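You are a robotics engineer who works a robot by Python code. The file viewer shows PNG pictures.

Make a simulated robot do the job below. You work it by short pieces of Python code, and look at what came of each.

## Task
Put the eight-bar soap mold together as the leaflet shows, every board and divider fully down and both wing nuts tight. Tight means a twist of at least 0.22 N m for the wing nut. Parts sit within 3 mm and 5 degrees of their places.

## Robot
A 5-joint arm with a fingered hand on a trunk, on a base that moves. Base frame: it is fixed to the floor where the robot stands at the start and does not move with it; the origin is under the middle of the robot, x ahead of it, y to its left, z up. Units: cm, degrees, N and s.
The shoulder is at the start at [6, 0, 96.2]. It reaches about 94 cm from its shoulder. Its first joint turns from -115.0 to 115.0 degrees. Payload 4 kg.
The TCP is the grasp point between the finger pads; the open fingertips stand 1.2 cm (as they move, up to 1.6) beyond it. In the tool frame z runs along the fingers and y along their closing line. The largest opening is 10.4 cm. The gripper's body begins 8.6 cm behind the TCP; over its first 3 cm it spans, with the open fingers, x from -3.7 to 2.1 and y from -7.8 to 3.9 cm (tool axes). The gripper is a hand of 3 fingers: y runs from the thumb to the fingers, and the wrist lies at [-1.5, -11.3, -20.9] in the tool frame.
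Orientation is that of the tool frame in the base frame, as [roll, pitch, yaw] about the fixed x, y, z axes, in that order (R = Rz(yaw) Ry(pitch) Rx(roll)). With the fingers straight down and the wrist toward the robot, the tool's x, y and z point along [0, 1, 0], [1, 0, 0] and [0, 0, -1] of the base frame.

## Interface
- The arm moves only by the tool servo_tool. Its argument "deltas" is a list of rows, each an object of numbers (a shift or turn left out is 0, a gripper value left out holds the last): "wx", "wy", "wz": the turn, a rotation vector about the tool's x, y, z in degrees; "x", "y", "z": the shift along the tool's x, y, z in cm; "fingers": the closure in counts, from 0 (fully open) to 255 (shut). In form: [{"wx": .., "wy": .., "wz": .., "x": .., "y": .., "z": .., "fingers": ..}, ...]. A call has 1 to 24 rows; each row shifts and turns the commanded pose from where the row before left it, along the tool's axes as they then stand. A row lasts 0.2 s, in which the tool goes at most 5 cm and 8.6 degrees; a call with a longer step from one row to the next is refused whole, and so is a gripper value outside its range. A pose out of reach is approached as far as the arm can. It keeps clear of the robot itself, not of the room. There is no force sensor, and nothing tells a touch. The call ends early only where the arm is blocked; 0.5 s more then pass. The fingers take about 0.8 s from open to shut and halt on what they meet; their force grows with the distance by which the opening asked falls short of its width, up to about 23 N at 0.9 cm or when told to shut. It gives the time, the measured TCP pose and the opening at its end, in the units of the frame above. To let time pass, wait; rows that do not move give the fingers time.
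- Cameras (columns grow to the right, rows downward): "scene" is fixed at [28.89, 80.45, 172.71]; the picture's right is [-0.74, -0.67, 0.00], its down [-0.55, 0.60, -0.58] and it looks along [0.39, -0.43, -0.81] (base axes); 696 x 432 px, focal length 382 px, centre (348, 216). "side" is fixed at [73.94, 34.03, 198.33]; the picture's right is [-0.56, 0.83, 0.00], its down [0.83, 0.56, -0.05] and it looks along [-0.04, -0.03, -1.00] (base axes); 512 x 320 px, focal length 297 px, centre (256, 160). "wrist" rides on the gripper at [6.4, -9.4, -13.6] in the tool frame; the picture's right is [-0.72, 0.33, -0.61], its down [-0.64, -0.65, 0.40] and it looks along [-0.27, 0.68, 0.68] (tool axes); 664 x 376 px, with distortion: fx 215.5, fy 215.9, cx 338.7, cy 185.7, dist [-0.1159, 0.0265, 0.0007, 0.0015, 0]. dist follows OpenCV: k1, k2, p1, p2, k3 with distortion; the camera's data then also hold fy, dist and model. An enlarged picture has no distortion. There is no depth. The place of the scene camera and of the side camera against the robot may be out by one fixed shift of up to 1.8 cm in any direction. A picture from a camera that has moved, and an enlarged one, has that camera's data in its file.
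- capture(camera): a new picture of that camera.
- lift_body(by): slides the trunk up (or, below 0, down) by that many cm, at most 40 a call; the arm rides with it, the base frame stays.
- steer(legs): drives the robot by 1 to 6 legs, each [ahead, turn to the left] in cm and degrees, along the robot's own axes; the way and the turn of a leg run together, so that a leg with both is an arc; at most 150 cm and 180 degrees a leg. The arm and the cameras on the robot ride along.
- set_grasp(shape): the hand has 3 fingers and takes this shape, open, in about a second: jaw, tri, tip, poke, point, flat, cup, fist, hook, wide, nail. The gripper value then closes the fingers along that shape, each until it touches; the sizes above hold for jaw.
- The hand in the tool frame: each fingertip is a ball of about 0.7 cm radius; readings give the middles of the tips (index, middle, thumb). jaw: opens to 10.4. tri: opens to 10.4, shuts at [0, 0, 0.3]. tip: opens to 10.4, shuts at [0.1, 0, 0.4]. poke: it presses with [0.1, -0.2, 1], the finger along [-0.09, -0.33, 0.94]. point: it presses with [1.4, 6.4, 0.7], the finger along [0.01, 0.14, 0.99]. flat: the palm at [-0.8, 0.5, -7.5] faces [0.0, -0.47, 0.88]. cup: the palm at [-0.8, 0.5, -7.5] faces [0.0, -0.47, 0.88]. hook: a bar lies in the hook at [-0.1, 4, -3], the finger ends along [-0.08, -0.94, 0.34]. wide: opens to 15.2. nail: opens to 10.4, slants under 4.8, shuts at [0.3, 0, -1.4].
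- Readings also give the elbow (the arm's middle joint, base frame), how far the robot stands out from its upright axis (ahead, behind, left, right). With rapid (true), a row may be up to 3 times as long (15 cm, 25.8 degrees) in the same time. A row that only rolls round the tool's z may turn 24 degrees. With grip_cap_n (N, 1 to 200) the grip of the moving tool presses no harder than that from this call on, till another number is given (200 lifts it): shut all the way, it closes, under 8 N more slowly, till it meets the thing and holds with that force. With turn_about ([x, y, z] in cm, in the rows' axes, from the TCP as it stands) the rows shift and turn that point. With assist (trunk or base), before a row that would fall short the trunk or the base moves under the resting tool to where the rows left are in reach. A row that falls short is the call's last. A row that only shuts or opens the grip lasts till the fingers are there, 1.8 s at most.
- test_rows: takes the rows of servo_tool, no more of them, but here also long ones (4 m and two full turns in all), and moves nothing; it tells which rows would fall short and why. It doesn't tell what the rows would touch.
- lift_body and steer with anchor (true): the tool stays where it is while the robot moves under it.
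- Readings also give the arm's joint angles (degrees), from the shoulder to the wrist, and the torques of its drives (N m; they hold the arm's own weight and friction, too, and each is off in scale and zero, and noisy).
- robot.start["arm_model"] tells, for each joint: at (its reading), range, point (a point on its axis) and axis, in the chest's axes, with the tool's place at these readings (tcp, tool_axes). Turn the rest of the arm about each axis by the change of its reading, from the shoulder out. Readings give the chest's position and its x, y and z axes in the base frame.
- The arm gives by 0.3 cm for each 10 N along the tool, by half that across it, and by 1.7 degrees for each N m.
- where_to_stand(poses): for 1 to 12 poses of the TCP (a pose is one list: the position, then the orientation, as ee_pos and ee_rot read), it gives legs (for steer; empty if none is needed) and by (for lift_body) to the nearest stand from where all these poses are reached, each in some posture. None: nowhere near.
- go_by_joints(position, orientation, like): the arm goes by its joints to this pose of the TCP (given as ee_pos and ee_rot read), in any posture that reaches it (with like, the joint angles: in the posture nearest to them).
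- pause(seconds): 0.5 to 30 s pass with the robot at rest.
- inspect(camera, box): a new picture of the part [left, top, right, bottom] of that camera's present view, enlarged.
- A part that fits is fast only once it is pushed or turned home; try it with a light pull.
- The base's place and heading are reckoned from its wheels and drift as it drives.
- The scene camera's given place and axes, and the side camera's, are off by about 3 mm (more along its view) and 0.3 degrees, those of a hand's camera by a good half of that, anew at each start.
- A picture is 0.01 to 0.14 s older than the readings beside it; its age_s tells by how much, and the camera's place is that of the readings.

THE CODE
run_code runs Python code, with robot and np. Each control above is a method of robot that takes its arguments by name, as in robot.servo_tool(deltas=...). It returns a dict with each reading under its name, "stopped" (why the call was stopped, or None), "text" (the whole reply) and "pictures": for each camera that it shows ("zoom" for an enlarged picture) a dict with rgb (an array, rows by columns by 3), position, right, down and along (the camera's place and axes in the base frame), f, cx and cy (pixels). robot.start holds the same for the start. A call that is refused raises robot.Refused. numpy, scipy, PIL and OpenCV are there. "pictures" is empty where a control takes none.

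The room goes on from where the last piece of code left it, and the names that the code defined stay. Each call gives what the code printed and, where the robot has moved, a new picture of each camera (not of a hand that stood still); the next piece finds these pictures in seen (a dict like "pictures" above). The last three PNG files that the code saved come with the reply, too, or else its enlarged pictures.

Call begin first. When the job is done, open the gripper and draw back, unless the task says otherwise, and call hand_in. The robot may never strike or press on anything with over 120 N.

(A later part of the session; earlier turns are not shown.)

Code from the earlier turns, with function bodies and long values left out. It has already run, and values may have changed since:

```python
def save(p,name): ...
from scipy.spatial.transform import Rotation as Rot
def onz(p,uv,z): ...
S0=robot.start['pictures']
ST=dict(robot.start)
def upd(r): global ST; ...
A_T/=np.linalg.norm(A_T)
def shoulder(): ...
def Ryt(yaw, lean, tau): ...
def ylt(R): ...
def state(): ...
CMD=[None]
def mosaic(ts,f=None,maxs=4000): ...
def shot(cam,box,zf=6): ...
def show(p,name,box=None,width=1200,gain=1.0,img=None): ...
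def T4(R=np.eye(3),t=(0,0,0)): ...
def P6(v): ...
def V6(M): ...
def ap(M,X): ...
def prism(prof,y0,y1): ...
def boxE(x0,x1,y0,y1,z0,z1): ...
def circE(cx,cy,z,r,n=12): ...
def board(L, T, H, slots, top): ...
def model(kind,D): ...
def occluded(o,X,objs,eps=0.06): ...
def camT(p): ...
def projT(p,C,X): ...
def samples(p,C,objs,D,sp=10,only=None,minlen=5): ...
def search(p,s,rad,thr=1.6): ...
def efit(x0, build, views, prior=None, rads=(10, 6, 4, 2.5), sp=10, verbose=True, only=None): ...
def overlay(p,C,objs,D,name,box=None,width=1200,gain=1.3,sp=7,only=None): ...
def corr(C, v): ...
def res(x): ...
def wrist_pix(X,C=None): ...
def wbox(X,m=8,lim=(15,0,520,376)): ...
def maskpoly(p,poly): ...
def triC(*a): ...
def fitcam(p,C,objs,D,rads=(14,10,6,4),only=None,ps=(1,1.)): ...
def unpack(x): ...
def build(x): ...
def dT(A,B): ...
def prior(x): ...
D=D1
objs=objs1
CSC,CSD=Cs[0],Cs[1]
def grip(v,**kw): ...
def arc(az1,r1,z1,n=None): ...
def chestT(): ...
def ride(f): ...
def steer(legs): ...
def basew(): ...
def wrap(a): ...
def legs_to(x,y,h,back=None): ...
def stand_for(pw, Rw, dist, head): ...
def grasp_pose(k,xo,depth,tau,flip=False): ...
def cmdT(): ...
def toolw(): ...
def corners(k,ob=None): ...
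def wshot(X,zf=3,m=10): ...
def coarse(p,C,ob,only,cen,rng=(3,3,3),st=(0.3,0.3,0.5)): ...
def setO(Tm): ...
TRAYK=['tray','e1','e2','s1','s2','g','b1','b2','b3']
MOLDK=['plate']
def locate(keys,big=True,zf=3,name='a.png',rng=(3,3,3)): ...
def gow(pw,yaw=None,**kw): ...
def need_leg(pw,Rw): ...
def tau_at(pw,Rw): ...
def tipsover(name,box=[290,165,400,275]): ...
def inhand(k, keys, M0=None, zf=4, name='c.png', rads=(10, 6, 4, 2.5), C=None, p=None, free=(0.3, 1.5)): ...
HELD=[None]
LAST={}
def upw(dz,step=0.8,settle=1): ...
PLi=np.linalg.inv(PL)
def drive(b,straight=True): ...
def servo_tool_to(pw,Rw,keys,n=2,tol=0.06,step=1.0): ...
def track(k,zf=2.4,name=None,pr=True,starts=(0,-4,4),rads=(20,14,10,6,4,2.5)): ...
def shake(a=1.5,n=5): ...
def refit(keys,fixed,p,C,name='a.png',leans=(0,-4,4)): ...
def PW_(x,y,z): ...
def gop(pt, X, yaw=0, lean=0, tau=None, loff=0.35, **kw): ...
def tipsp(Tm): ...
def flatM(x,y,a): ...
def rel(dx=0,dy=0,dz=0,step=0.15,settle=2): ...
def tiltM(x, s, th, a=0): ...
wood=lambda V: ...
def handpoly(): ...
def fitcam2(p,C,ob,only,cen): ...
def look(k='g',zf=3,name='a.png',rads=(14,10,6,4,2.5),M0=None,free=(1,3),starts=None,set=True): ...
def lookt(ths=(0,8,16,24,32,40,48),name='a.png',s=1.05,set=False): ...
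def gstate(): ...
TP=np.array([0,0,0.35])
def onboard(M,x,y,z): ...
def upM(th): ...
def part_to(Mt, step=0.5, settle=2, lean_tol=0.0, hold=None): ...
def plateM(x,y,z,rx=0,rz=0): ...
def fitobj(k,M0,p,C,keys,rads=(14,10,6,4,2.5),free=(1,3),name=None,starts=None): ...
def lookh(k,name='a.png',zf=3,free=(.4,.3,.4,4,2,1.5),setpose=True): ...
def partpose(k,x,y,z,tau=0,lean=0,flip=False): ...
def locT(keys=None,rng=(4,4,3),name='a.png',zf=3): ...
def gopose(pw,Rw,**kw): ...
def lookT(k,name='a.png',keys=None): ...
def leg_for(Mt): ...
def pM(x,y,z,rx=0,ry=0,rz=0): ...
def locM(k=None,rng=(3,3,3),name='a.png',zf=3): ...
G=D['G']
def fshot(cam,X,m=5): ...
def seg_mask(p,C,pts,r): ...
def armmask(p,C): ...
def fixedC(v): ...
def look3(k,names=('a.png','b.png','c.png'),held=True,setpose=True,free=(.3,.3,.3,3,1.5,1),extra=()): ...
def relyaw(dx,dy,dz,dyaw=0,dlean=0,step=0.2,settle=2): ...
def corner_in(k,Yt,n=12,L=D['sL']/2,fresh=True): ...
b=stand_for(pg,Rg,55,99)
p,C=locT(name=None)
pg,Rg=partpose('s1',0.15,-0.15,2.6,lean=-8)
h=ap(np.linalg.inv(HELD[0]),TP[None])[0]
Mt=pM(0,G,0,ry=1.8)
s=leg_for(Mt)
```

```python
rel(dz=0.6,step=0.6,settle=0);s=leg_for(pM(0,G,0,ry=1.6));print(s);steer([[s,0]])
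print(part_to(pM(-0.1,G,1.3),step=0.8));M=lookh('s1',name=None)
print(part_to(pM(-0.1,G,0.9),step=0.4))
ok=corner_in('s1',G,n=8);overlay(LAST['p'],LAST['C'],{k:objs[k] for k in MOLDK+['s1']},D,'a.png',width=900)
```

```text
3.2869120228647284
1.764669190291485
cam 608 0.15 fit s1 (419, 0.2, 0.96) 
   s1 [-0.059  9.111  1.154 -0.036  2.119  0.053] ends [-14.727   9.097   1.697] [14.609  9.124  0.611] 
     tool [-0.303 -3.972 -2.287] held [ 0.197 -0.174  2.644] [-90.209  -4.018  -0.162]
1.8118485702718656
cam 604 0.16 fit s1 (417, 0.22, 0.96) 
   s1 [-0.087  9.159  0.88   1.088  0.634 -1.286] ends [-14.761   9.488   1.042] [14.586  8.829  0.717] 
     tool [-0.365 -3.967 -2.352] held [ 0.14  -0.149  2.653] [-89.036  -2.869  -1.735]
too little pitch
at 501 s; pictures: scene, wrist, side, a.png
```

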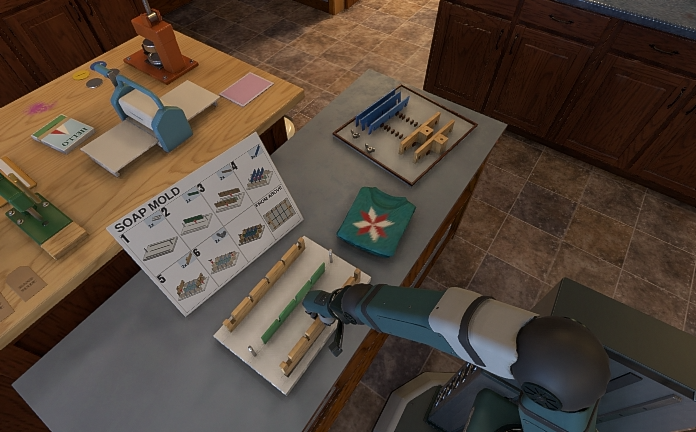

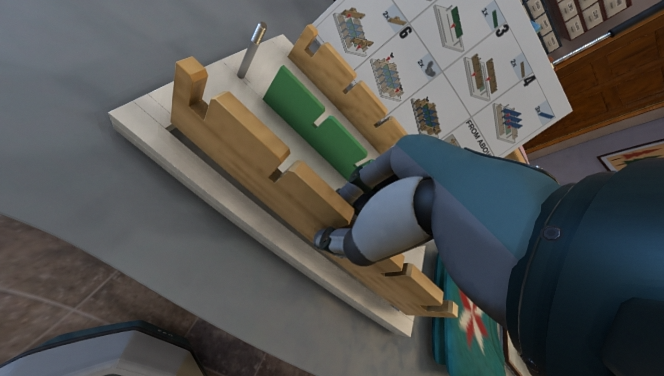

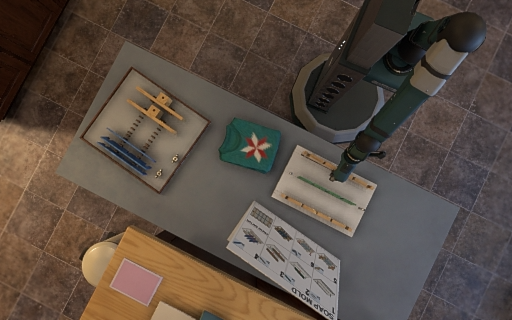

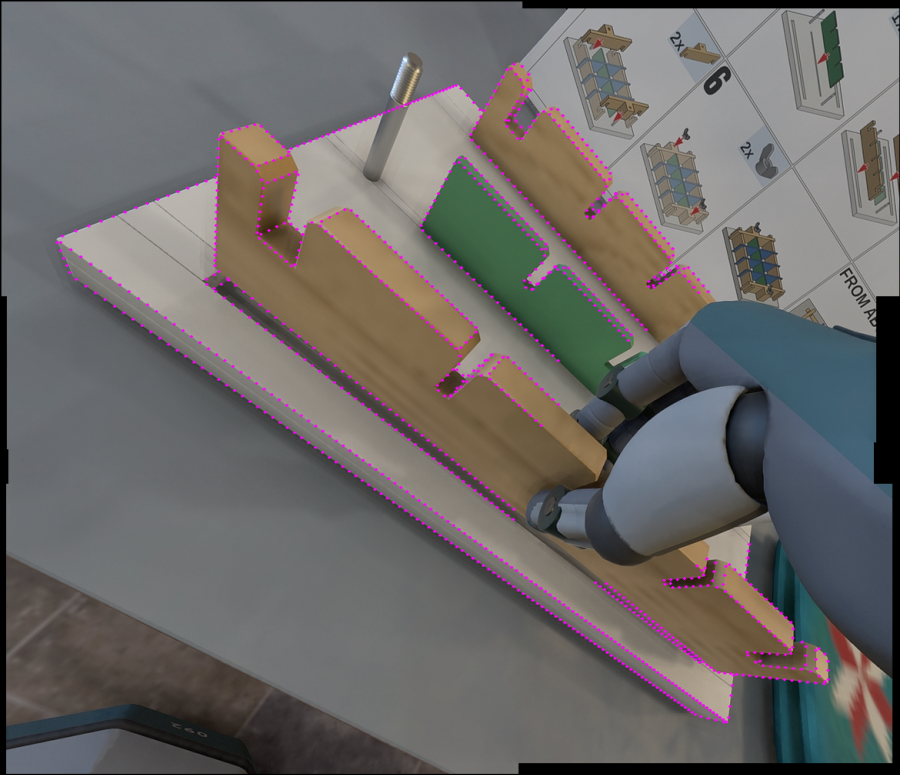

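```python
def corner_in(k,Yt,n=12,L=D['sL']/2,fresh=True):
    for i in range(n):
        M=lookh(k,name=None) if (fresh or i) else objs[k][1];v=V6(PLi@M);c=onboard(M,L,0,0)
        if c[2]<-0.12: print('corner is in');return True
        ey=Yt-c[1];ex=L-0.1-c[0];dyaw=-v[5] if abs(v[5])>0.5 else 0;ey-=np.radians(dyaw)*L;dz=0.16-c[2]+np.radians(dyaw)*0.75*L
        if v[4]+0.75*dyaw<0.4: print('too little pitch');return False
        if c[2]<0.05: relyaw(0,0,0.25);continue
        if abs(ey)<0.035 and dyaw==0 and c[2]<0.32 and -0.12<ex<0.2: relyaw(0,ey*0.5,-c[2]-0.25)
        else: relyaw(ex if abs(ex)>0.07 else 0,ey,dz if abs(dz)>0.06 else 0,dyaw,v[3]*(abs(v[3])>1.5))
    return False
ok=corner_in('s1',G,n=10,fresh=False);overlay(LAST['p'],LAST['C'],{k:objs[k] for k in MOLDK+['s1']},D,'a.png',width=900)
```

```text
cam 607 0.16 fit s1 (417, 0.19, 0.96) 
   s1 [-0.163  9.133  0.615  1.231  1.33  -0.304] ends [-14.837   9.211   0.956] [14.511  9.055  0.274] 
     tool [ 0.65  -4.108 -2.981] held [ 0.139 -0.151  2.654] [-88.951  -2.853  -1.67 ]
cam 607 0.15 fit s1 (417, 0.19, 0.96) 
   s1 [-0.079  9.173  0.568  1.181  1.273 -0.276] ends [-14.754   9.243   0.894] [14.595  9.102  0.242] 
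     tool [ 0.658 -4.077 -2.947] held [ 0.139 -0.15   2.652] [-88.976  -2.874  -1.692]
coarse 0.634 (array([-0., -0.,  0.]), np.float64(0.0))
cam 613 0.18 fit s1 (397, 0.22, 0.96) 
   s1 [-0.101  9.188  0.173  0.657  2.852 -0.328] ends [-14.761   9.272   0.903] [14.558  9.104 -0.557] 
     tool [ 0.68  -4.113 -2.913] held [ 0.156 -0.158  2.632] [-88.789  -3.401  -0.068]
corner is in
at 504 s; pictures: scene, wrist, side, a.png
```

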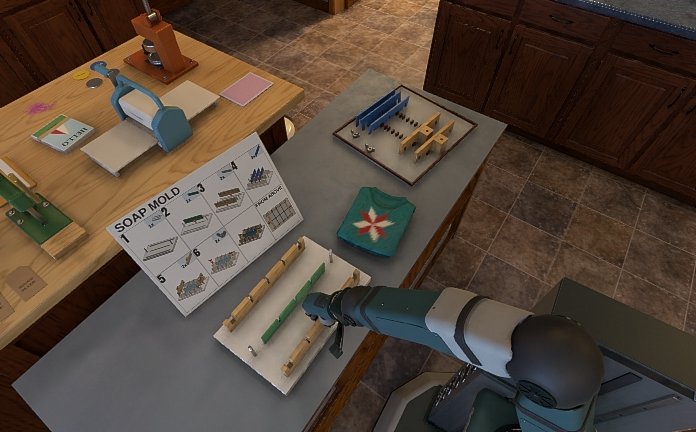

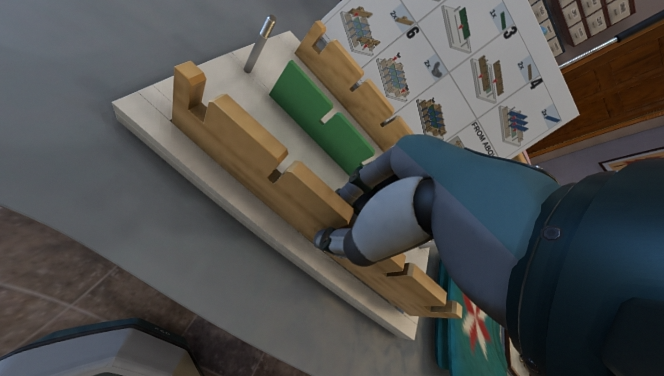

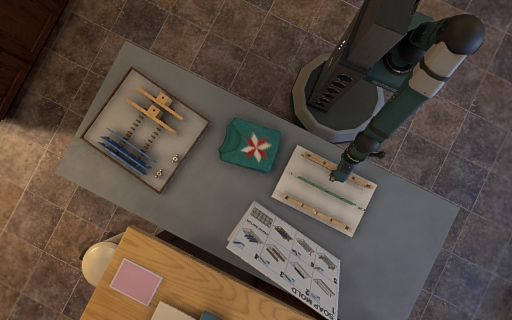

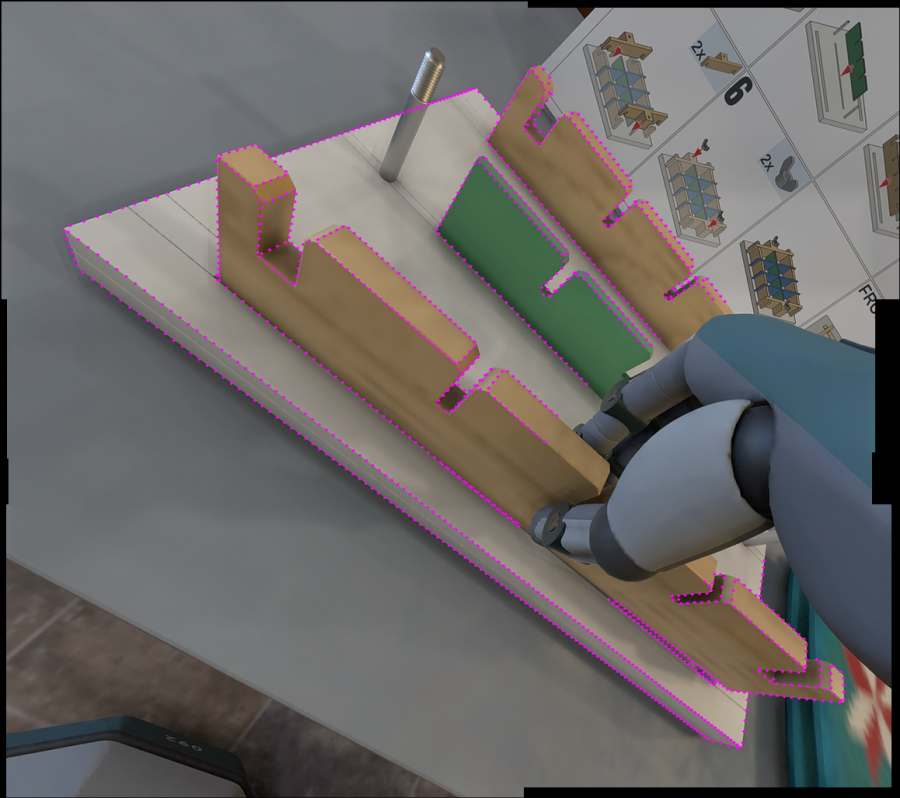

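```python
M=objs['s1'][1]
for i in range(4):
    v=V6(PLi@M);lo=onboard(M,-14.6,0,0)[2]
    if lo<-0.85:break
    relyaw(-v[0]-0.01 if lo>0 else 0,G-v[1],-min(0.35,max(0.15,v[2]+0.98)),dyaw=-v[5] if abs(v[5])>0.15 else 0,step=0.15);M=lookh('s1',name='a.png')
```

```text
coarse 0.607 (array([-0., -0.,  0.]), np.float64(-0.5))
cam 623 0.18 fit s1 (378, 0.22, 0.96) 
   s1 [-0.066  9.098 -0.243  1.213  2.777  0.036] ends [-14.727   9.089   0.468] [14.595  9.107 -0.954] 
     tool [ 1.215 -3.848 -3.231] held [ 0.156 -0.162  2.634] [-88.638  -2.574  -0.477]
coarse 0.641 (array([-0., -0.,  0.]), np.float64(0.0))
cam 628 0.18 fit s1 (330, 0.26, 0.94) 
   s1 [ 0.012  9.09  -0.573  0.538  1.477 -0.002] ends [-14.661   9.091  -0.195] [14.685  9.09  -0.952] 
     tool [ 1.207 -3.831 -3.188] held [ 0.18  -0.15   2.628] [-88.694  -3.261  -1.72 ]
coarse 0.613 (array([-0., -0.,  0.]), np.float64(0.0))
cam 633 0.2 fit s1 (332, 0.29, 0.94) 
   s1 [ 0.03   9.119 -0.931 -0.163  0.093 -0.079] ends [-14.648   9.139  -0.908] [14.708  9.098 -0.955] 
     tool [ 1.184 -3.813 -3.147] held [ 0.223 -0.138  2.626] [-88.731  -3.974  -3.051]
at 507 s; pictures: scene, wrist, side, a.png
```

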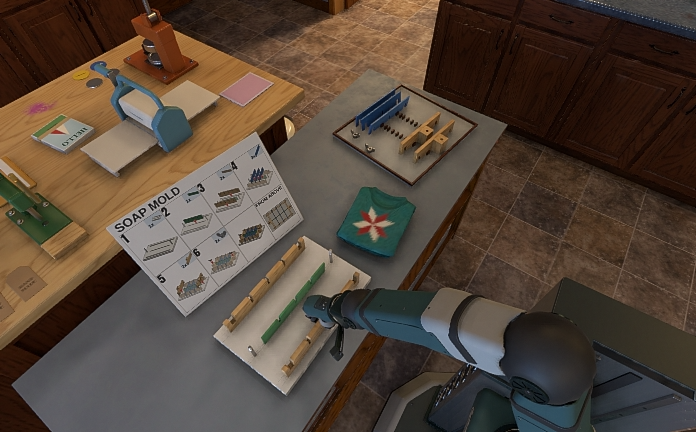

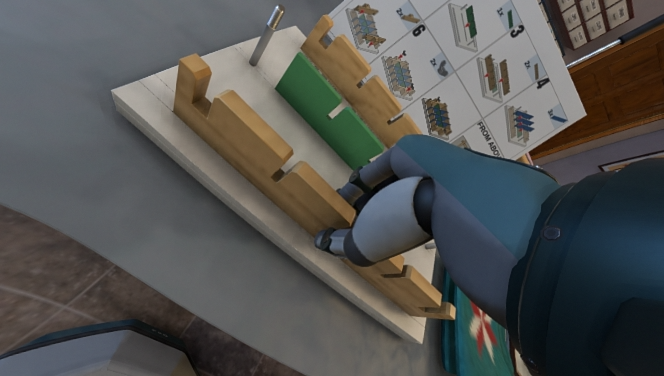

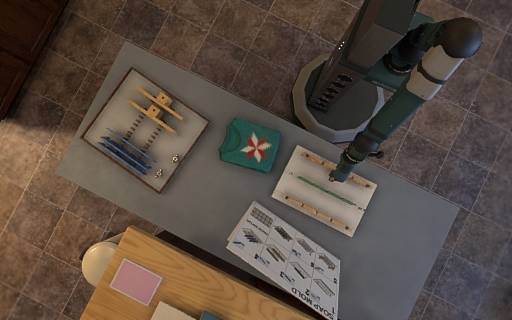

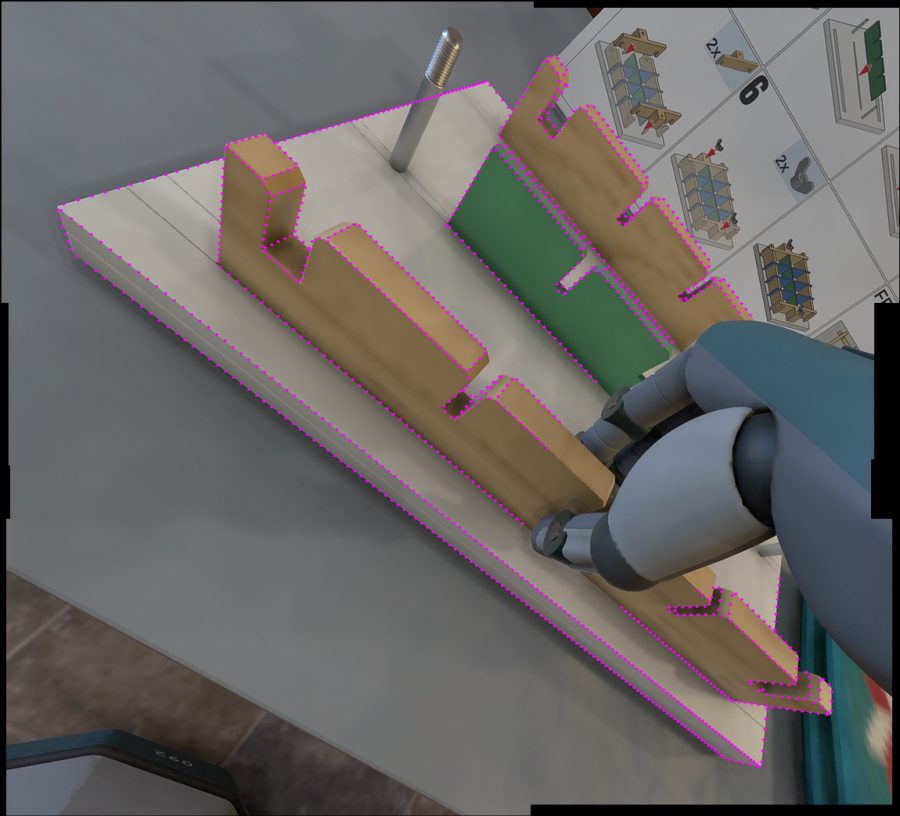

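```python
grip(195);rel(dz=2,step=0.5,settle=0);rel(dz=5,step=1.5);MOLDK.append('s1')
gop(TP,(-3,0,8),lean=0,step=2,settle=2)
M=look('g',starts=[pM(0,0,-0.95,rx) for rx in (-3,0,3)],free=(.3,.1,.3,3,1,.3),name=None)
TH=np.array(ST['fingertips'][2]);print(TH)
gop(TH,(-3,1.9,4.2),step=0.8,settle=2);M=look('g',free=(.3,.1,.3,3,1,.3),name=None)
for y in (1.25,1.1,1.0,0.9,0.8):
    gop(TH,(-3,y,4.2),step=0.2,settle=2);M=look('g',starts=[pM(0,0,-0.95,rx) for rx in (-2,0,2)],free=(.3,.1,.3,3,1,.3),name=None)
    if V6(PLi@M)[3]>-0.8:break
rel(dy=0.6,step=0.3);upd(robot.pause(seconds=1));M=look('g',starts=[pM(0,0,-0.95,rx) for rx in (-2,0,2)],free=(.3,.1,.3,3,1,.3))
```

```text
195 w 2.39 [[0.54, 1.85, 0.39], [-1.17, 1.87, 0.38], [0.02, -2.13, 0.37]]
coarse 0.509 (array([-0.2, -0. ,  0. ]), np.float64(-0.5))
cam 603 0.18 fit g (174, 0.28, 0.98) g [ 0.018 -0.031 -0.957 -3.586  0.074 -0.028] tool [ 0.138  0.047 -4.625] tips [[-2.4, -1.98, 7.85], [-4.1, -2.01, 8.0], [-2.92, 1.99, 7.91]]
[ 0.02 -2.13  0.37]
coarse 0.559 (array([0.2, 0.2, 0. ]), np.float64(0.0))
cam 722 0.21 fit g (210, 0.23, 0.94) g [ 0.027 -0.037 -0.958 -3.579  0.04  -0.061] tool [ 0.067  0.079 -4.688] tips [[-2.55, -1.91, 4.16], [-4.26, -1.93, 4.31], [-3.08, 2.07, 4.21]]
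coarse 0.537 (array([-0., -0.,  0.]), np.float64(0.0))
cam 674 0.22 fit g (219, 0.31, 0.94) g [ 0.024 -0.028 -0.964 -3.48   0.048 -0.052] tool [ 0.134  0.086 -4.584] tips [[-2.42, -2.72, 4.11], [-4.12, -2.75, 4.25], [-2.95, 1.26, 4.16]]
coarse 0.517 (array([-0. ,  0.2,  0. ]), np.float64(0.0))
cam 842 0.25 fit g (222, 0.29, 0.94) g [ 0.026 -0.03  -0.966 -2.758  0.044 -0.055] tool [-0.247  0.072 -4.36 ] tips [[-2.51, -2.8, 4.07], [-4.21, -2.81, 4.21], [-3.01, 1.19, 4.13]]
coarse 0.678 (array([-0., -0.,  0.]), np.float64(0.5))
cam 842 0.26 fit g (222, 0.29, 0.94) g [ 0.026 -0.024 -0.961 -0.073  0.046 -0.041] tool [-0.22   0.107 -4.348] tips [[-2.48, -3.03, 4.17], [-4.19, -3.05, 4.31], [-2.98, 0.95, 4.22]]
coarse 0.618 (array([-0., -0.,  0.]), np.float64(0.0))
cam 686 0.22 fit g (216, 0.26, 0.95) g [ 0.028 -0.021 -0.961 -0.039  0.039 -0.062] tool [-0.228  0.082 -4.359] tips [[-2.44, -2.4, 4.22], [-4.14, -2.41, 4.36], [-2.94, 1.58, 4.27]]
at 519 s; pictures: scene, wrist, side, a.png
```

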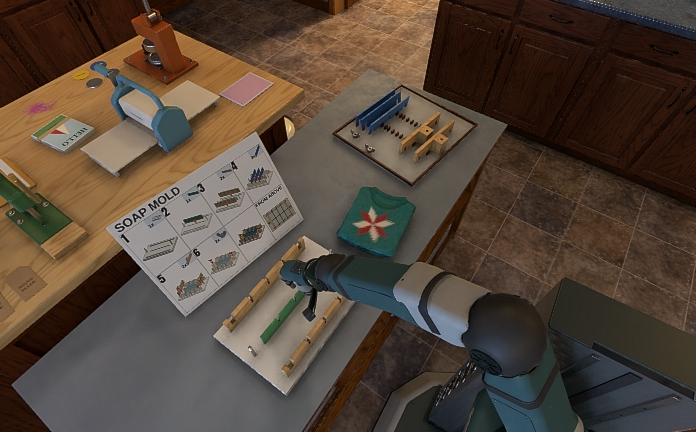

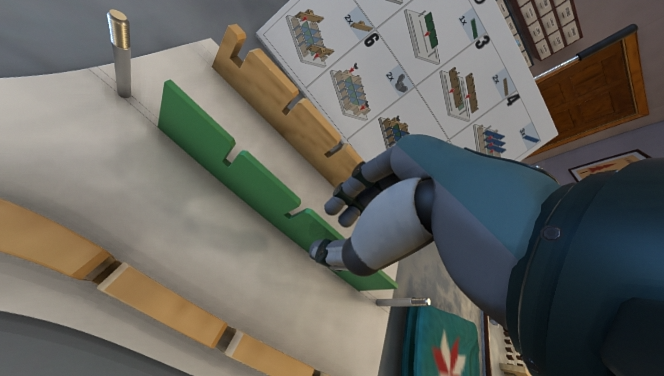

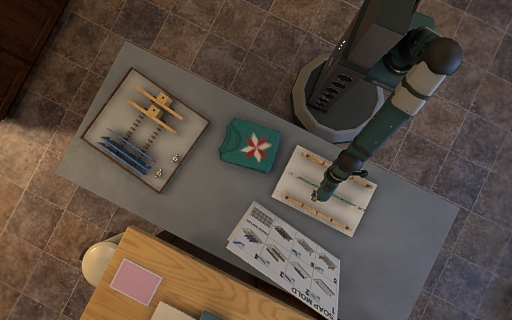

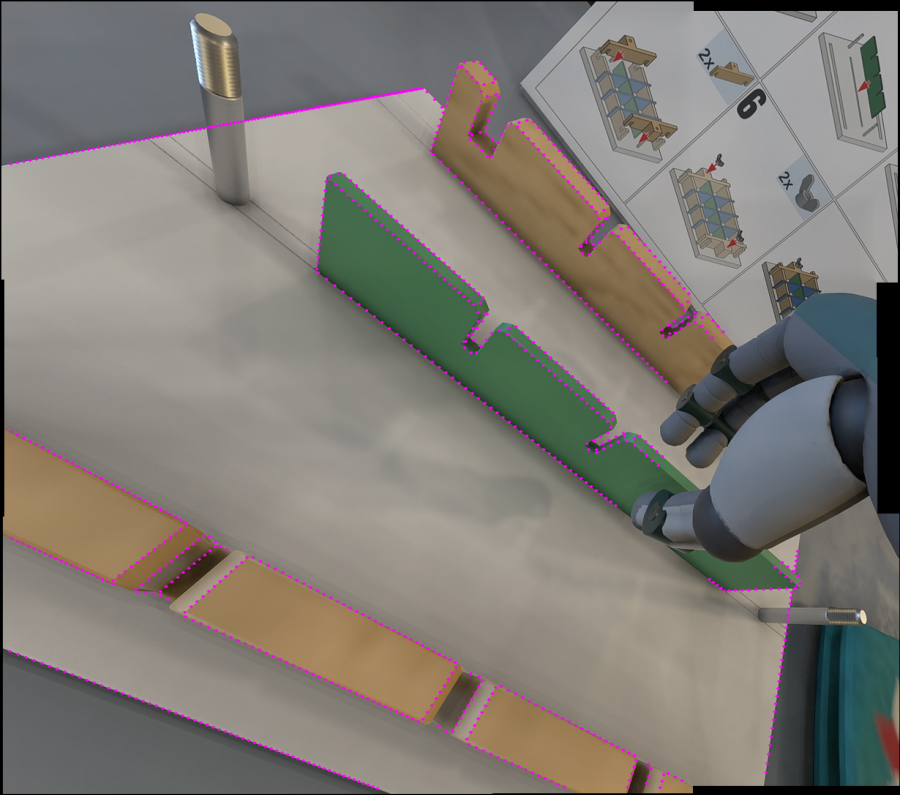

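```python
rel(dz=4,step=1,settle=0);gow(PW_(-2,8,22),tau=0,lean=0.3)
def arcw(az,r,z):
    b=basew();h=np.degrees(np.arctan2(*chestT()[1::-1,0]));return arc(h+az,r,z)
def relaz():
    d=CMD[0][0]-shoulder();return wrap(np.degrees(np.arctan2(d[1],d[0])-np.arctan2(*chestT()[1::-1,0])))
def arcr(az,r,z):
    d=CMD[0][0]-shoulder();return arc(np.degrees(np.arctan2(d[1],d[0]))+az-relaz(),r,z)
arcr(-35,50,105);save(robot.capture(camera='wrist')['pictures']['wrist'],'a.png')
arcr(10,50,105);save(robot.capture(camera='wrist')['pictures']['wrist'],'b.png')
for n,uv,cam in [('near+y',(458,207),'side'),('near-y',(126,41),'side'),('near-y',(507,123),'scene'),('far+y',(12,384),'scene')]:
    C=CSD if cam=='side' else CSC;print(n,ap(PLi,onz(dict(S0[cam],position=C[:3,3],right=C[:3,0],down=C[:3,1],along=C[:3,2]),uv,76.57)[None])[0])
```

```text
near+y [51.577 18.62  -2.112]
near-y [-100.251   18.646   -2.112]
near-y [-100.896   18.331   -2.112]
far+y [ 52.425 -42.619  -2.111]
at 529 s; pictures: scene, wrist, side, a.png, b.png
```

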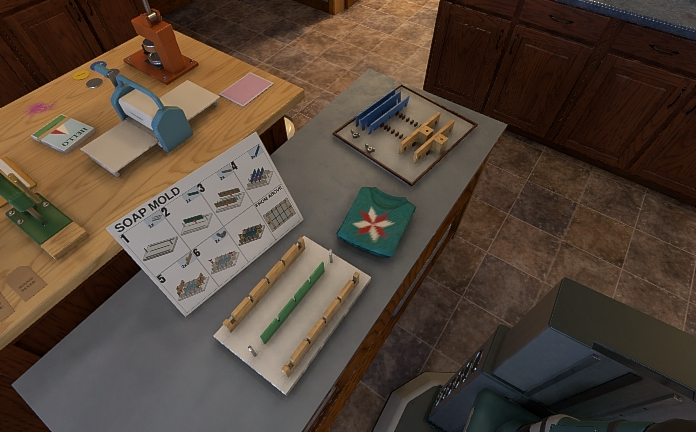

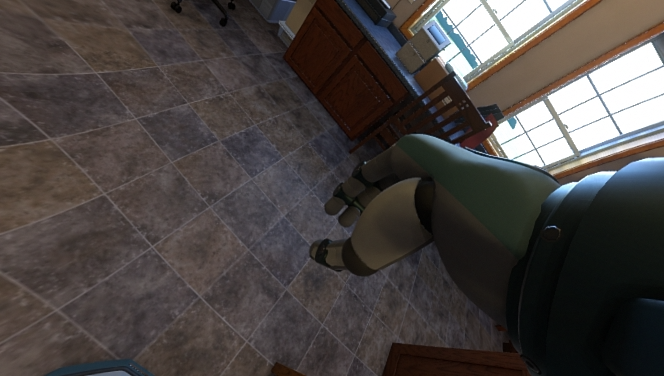

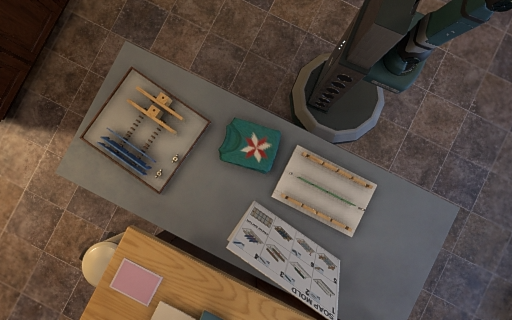

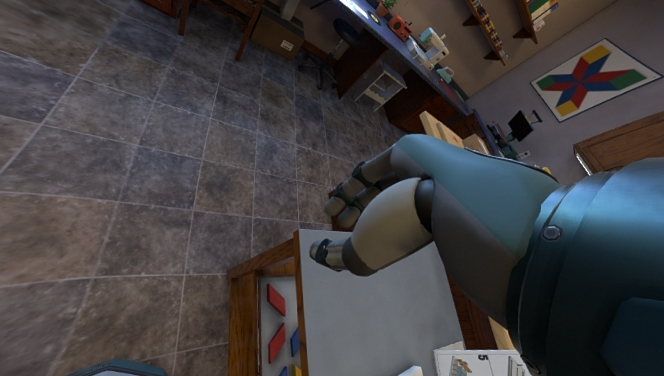

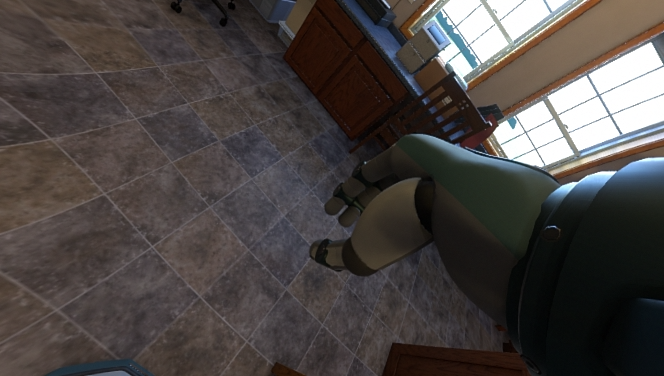

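```python
def baseP():
    b=basew();v=ap(PLi,np.array([[b[0],b[1],0]]))[0];return np.array([v[0],v[1],b[2]])
def worldP(X,Y,h): return np.r_[PW_(X,Y,0)[:2],h]
def driveP(X,Y): drive(worldP(X,Y,0));print('plate frame',baseP())
def turn_to(h,tol=1.0):
    for i in range(3):
        e=wrap(h-basew()[2])
        if abs(e)<tol:break
        steer([[0,e]])
for t in (35,-35):
    pg,Rg=partpose('b3',0,0,3.5,tau=t);print(t,stand_for(pg,Rg,63,36.5),np.degrees(np.arctan2(*(Rg@A_T)[1::-1])))
arcr(-95,52,100);print(baseP())
driveP(-85,55.5);gow([72,-20,99],tau=0,lean=0.3,settle=2);locT(name=None);print(baseP())
driveP(-126,55)
```

```text
35 [ 32.776 -67.016  36.5  ] 36.537003623809866
-35 [34.123 33.73  36.5  ] -38.05991791792662
[ -4.062  57.419 100.967]
base [ 20.212 -29.002  98.268] wanted [ 20.927 -30.175   0.   ]
plate frame [-83.746  56.06   98.268]
coarse 0.63 (array([ 0.2, -0.4,  0. ]), np.float64(0.0))
cam 976 0.12 tool [ 71.741 -19.477  98.801] [ 1.471  0.183 -0.222] was [ 72. -20.  99.] [ 1.692  0.3   -0.   ] base [ 19.817 -28.3    98.065]
[-82.999  56.363  98.065]
base [ 26.621 -70.91   99.463] wanted [ 26.611 -70.782   0.   ]
plate frame [-126.128   55.006   99.463]
at 543 s; pictures: scene, wrist, side, 2055_zoom.png, 2056_zoom.png, 2057_zoom.png
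```

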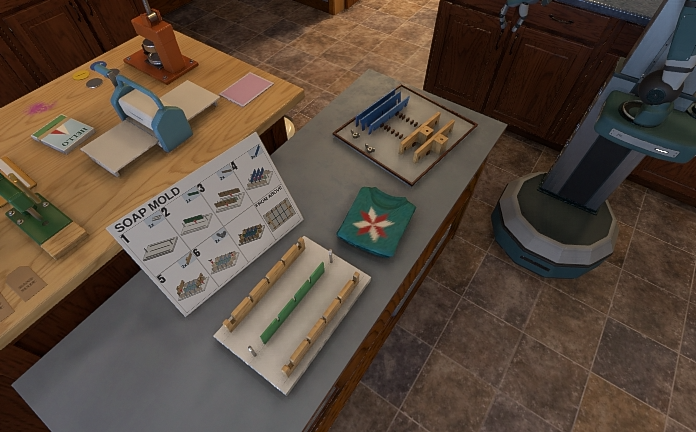

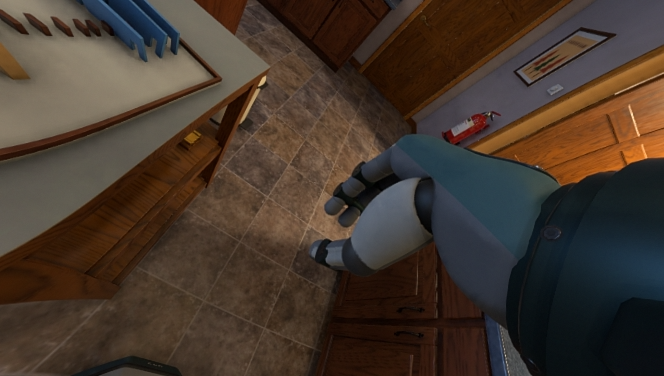

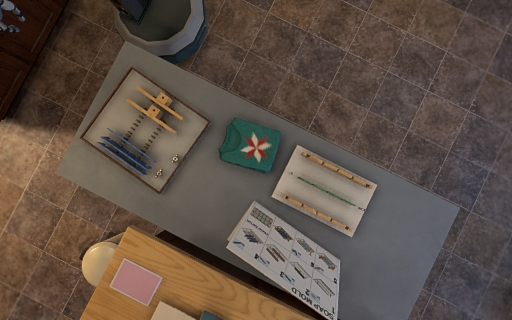

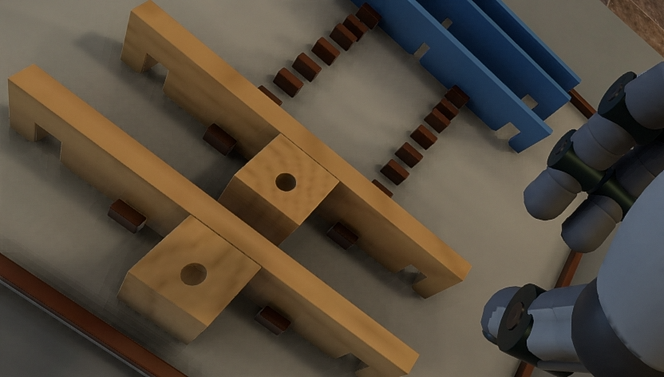

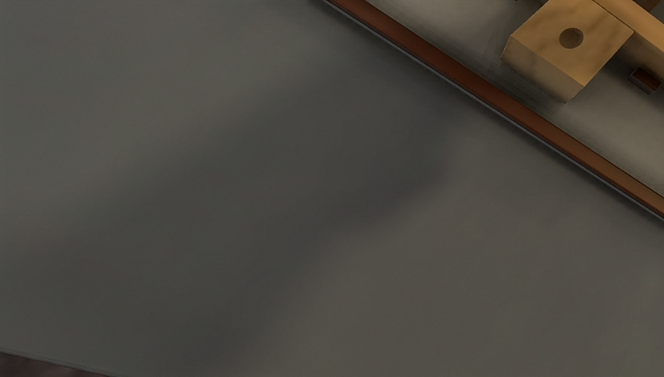

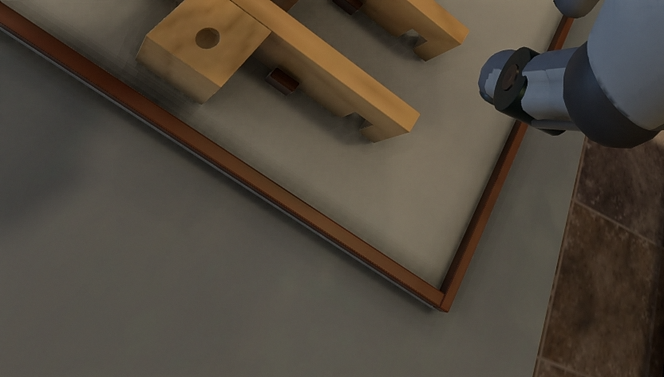

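```python
arcr(-50,52,100);turn_to(60,1.5);print(basew(),baseP())
gow([80,-24,97],tau=20,lean=0.3,settle=2);p,C=locT(rng=(4,4,3))
def tiltpose(k,x,y,z,tau,rx=-4,upright=False):
    M=objs[k][1]
    if upright: v=V6(M);M=P6(np.r_[v[:3],0,0,v[5]])
    R=M[:3,:3]@Ryt(-90,0,tau)@Rot.from_euler('x',-rx,degrees=True).as_matrix();return ap(M,np.array([[x,y,z]],float))[0]-R@TP,R
pg,Rg=tiltpose('b1',0,-0.15,3.5,35);print(pg,ylt(Rg),need_leg(pg,Rg));print(ylt(tiltpose('b1',0,-0.15,3.5,0,upright=True)[1]))
```

```text
[ 26.62  -70.92   58.632] [-126.137   55.008   58.632]
coarse 0.647 (array([ 0.8, -0.7,  0. ]), np.float64(-0.5))
coarse 0.651 (array([-0., -0.,  0.]), np.float64(0.0))
cam 1010 0.28 tool [ 79.233 -23.244  96.743] [13.103  0.107 19.819] was [ 80. -24.  97.] [12.75  0.3  20.  ] base [ 26.134 -70.48   59.028]
[ 93.31  -12.867  80.614] [ 1.509  4.992 34.748] 2.2299317844808617
[-0.792 -4.    -0.   ]
at 552 s; pictures: scene, wrist, side, a.png
```

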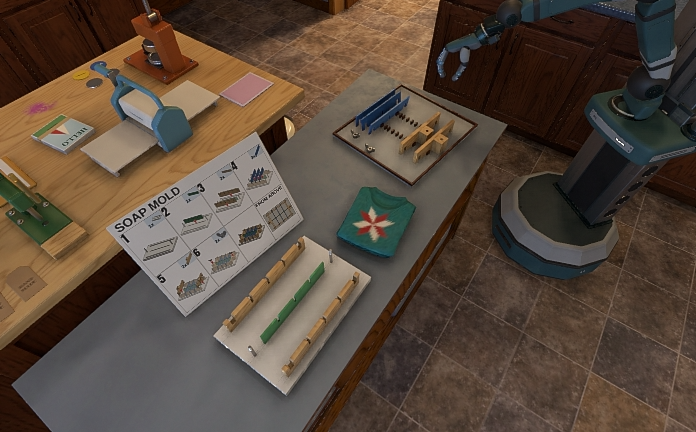

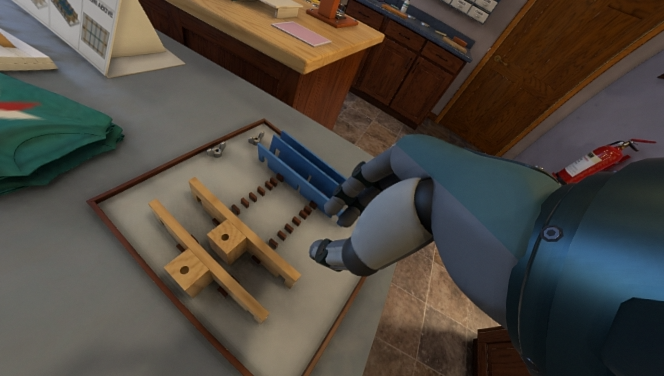

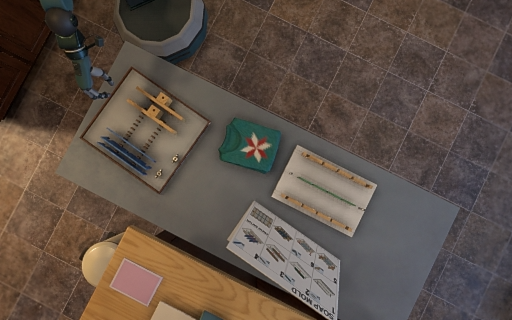

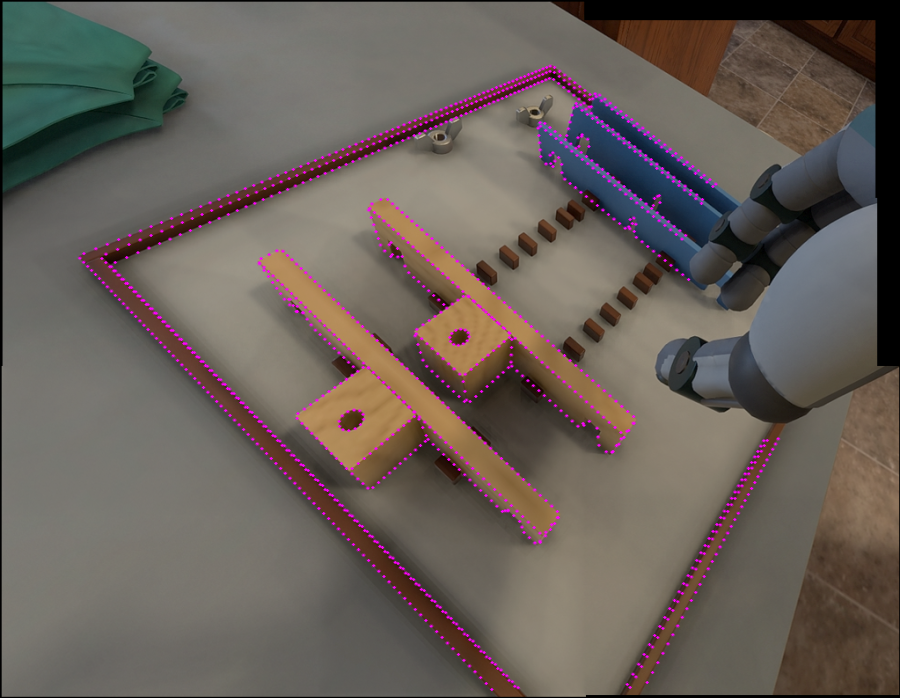

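```python
steer([[2.2,0]]);grip(220)
gopose(pg+[0,0,9],Rg,step=2);gopose(pg+[0,0,4.5],Rg,step=1.5,settle=2);state()
p,C=locT(rng=(1.2,1.2,1.5),zf=4,name=None);refit(['b1','b2','b3'],['tray','e1','e2'],p,C,leans=(0,))
TB1=(p,C,dict(objs));show(p,'b.png',gain=1.4)
```

```text
220 w 1.59 [[0.62, 1.47, 0.44], [-0.95, 1.4, 0.25], [-0.08, -1.53, 0.29]]
t 558.1 p [95.59 -7.14 85.12] ylt [ 6.497  5.119 34.457] grip 1.59 q [22.6, 53.1, 0.0, 64.6, 0.0, 9.4, 45.0] base [34.67, -67.98, 63.8] chestz 96.17
coarse 0.667 (array([0., 0., 0.]), np.float64(-0.5))
coarse 0.673 (array([-0. ,  0.2,  0. ]), np.float64(0.0))
cam 1224 0.27 tool [ 93.262 -12.9    85.236] [ 1.818  5.027 34.614] was [ 93.31  -12.867  85.114] [ 1.509  5.292 35.013] base [ 27.5   -69.074  59.235]
b1 (array([-0.015,  0.004,  0.002,  0.059, -0.001,  0.037]), 358, 0.18) [ 93.68  -12.686  76.844  -8.215  -0.009  89.245]
b2 (array([-0.017,  0.098,  0.002,  1.14 , -0.005,  0.021]), 226, 0.2) [ 96.597 -12.623  76.857   7.994  -0.032  89.228]
b3 (array([-0.008, -0.014,  0.   , -0.122, -0.   , -0.055]), 94, 0.03) [ 99.749 -12.654  76.841  -0.081  -0.026  89.168]
at 558 s; pictures: scene, wrist, side, a.png, b.png
```

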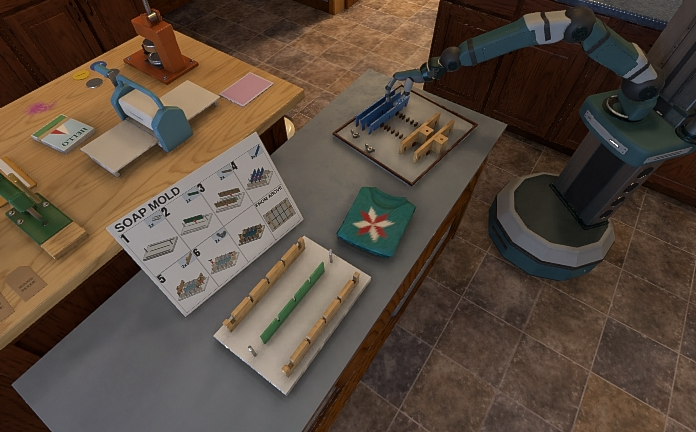

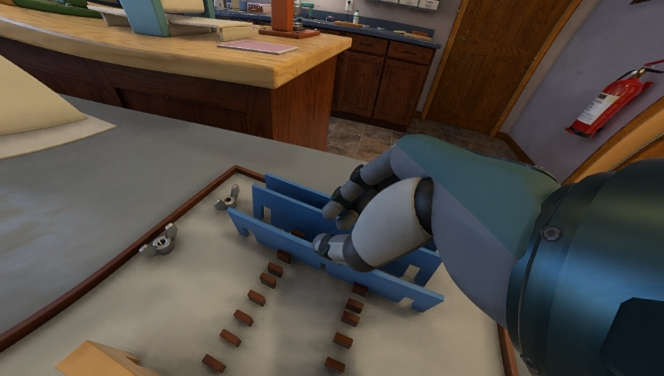

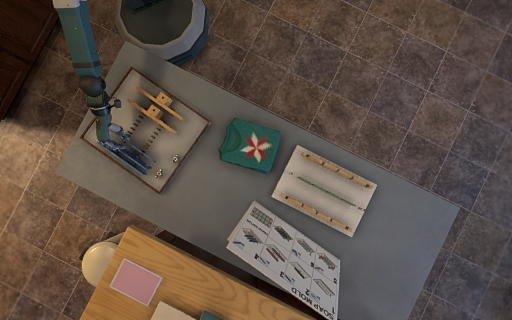

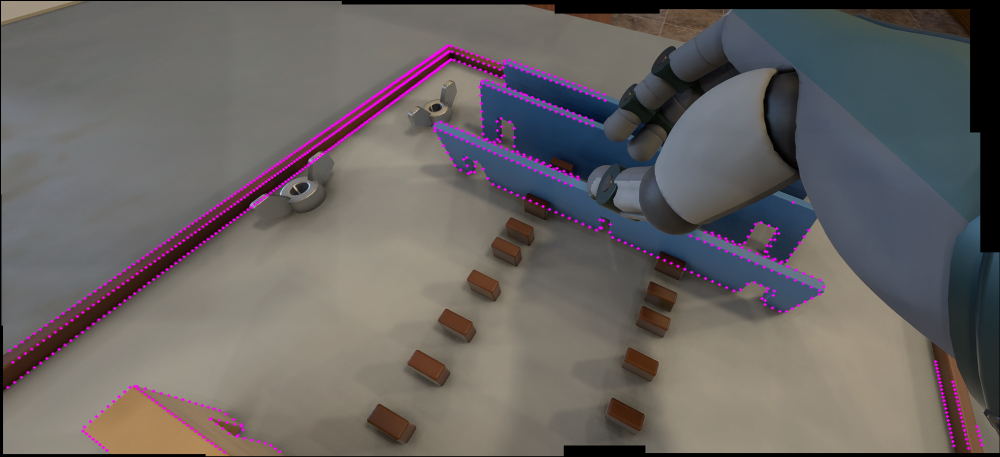

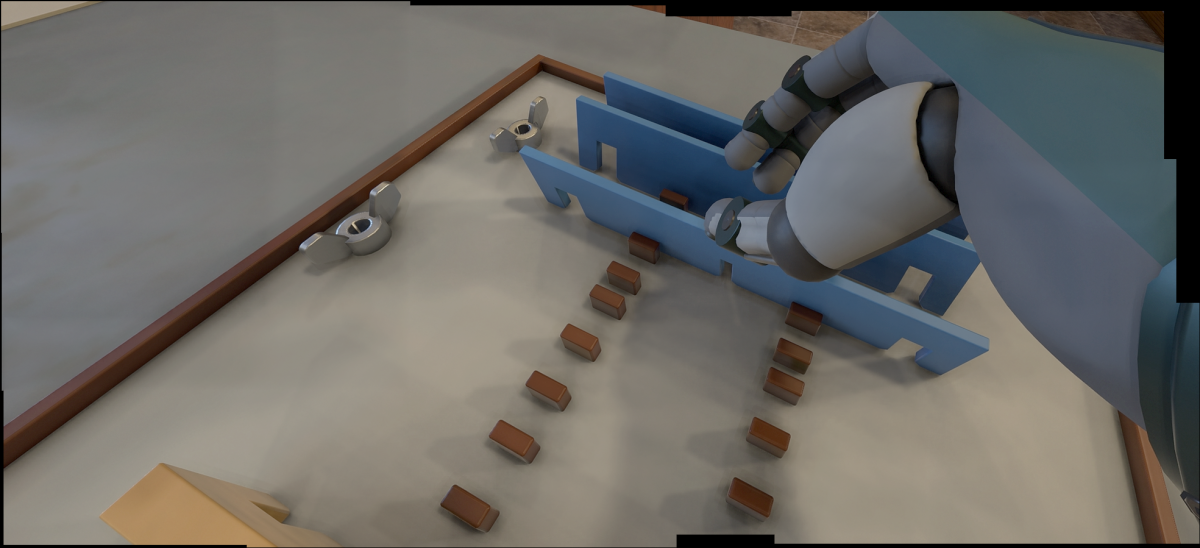

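```python
D['bc']=0.3;D['ec']=0.3
def pick_tilt(k,z=3.5,tau=35,upright=False,cap=10):
    pg,Rg=tiltpose(k,0,-0.15,z,tau,upright=upright);zb=objs[k][1][:3,2]
    gopose(pg+zb*3.2,Rg,step=0.8,settle=2);locT(rng=None,name=None)
    gopose(pg+zb*1.5,Rg,step=0.6,settle=0);gopose(pg,Rg,step=0.5,settle=2);locT(rng=None,name=None);print('wanted',pg,ylt(Rg))
    HELD[0]=np.linalg.inv(LAST['Tm'])@objs[k][1];tipsover('a.png')
    grip(255,grip_cap_n=cap);upw(0.5,0.3);track(k)
    upd(robot.pause(seconds=2));track(k,name='b.png')
pick_tilt('b1')
```

```text
coarse 0.665 (array([-0. ,  0.2,  0. ]), np.float64(0.0))
cam 886 0.21 tool [ 92.775 -13.019  83.799] [ 1.387  5.036 35.431] was [ 92.852 -12.876  83.783] [ 1.545  5.233 35.625] base [ 27.266 -69.046  59.077]
coarse 0.663 (array([ 0.2, -0.2,  0. ]), np.float64(0.5))
cam 944 0.19 tool [ 93.192 -12.866  80.812] [ 1.595  5.182 35.022] was [ 93.309 -12.882  80.616] [ 1.545  5.233 35.193] base [ 27.213 -69.017  59.159]
wanted [ 93.309 -12.882  80.616] [ 1.545  4.933 34.746]
[[0.62, 1.47, 0.44], [-1.12, 1.1, 0.28], [-0.08, -1.53, 0.29]]
255 w 0.38 [[0.61, 0.7, 0.46], [-1.12, 0.72, 0.44], [-0.02, -0.92, 0.14]]
t 563.7 tip point in part [-0.131 -0.301  3.44 ] ylt [-87.784  -5.573  34.848] {(0, 'b1'): (208, 0.11)} [[0.74, 0.59, 0.38], [-0.95, 0.71, 0.34], [-0.02, -0.92, 0.14]]
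t 565.7 tip point in part [-0.164 -0.32   3.415] ylt [-87.715  -5.468  35.024] {(0, 'b1'): (208, 0.1)} [[0.74, 0.59, 0.38], [-1.02, 0.69, 0.45], [0.04, -1.0, 0.25]]
at 566 s; pictures: scene, wrist, side, a.png, b.png
```

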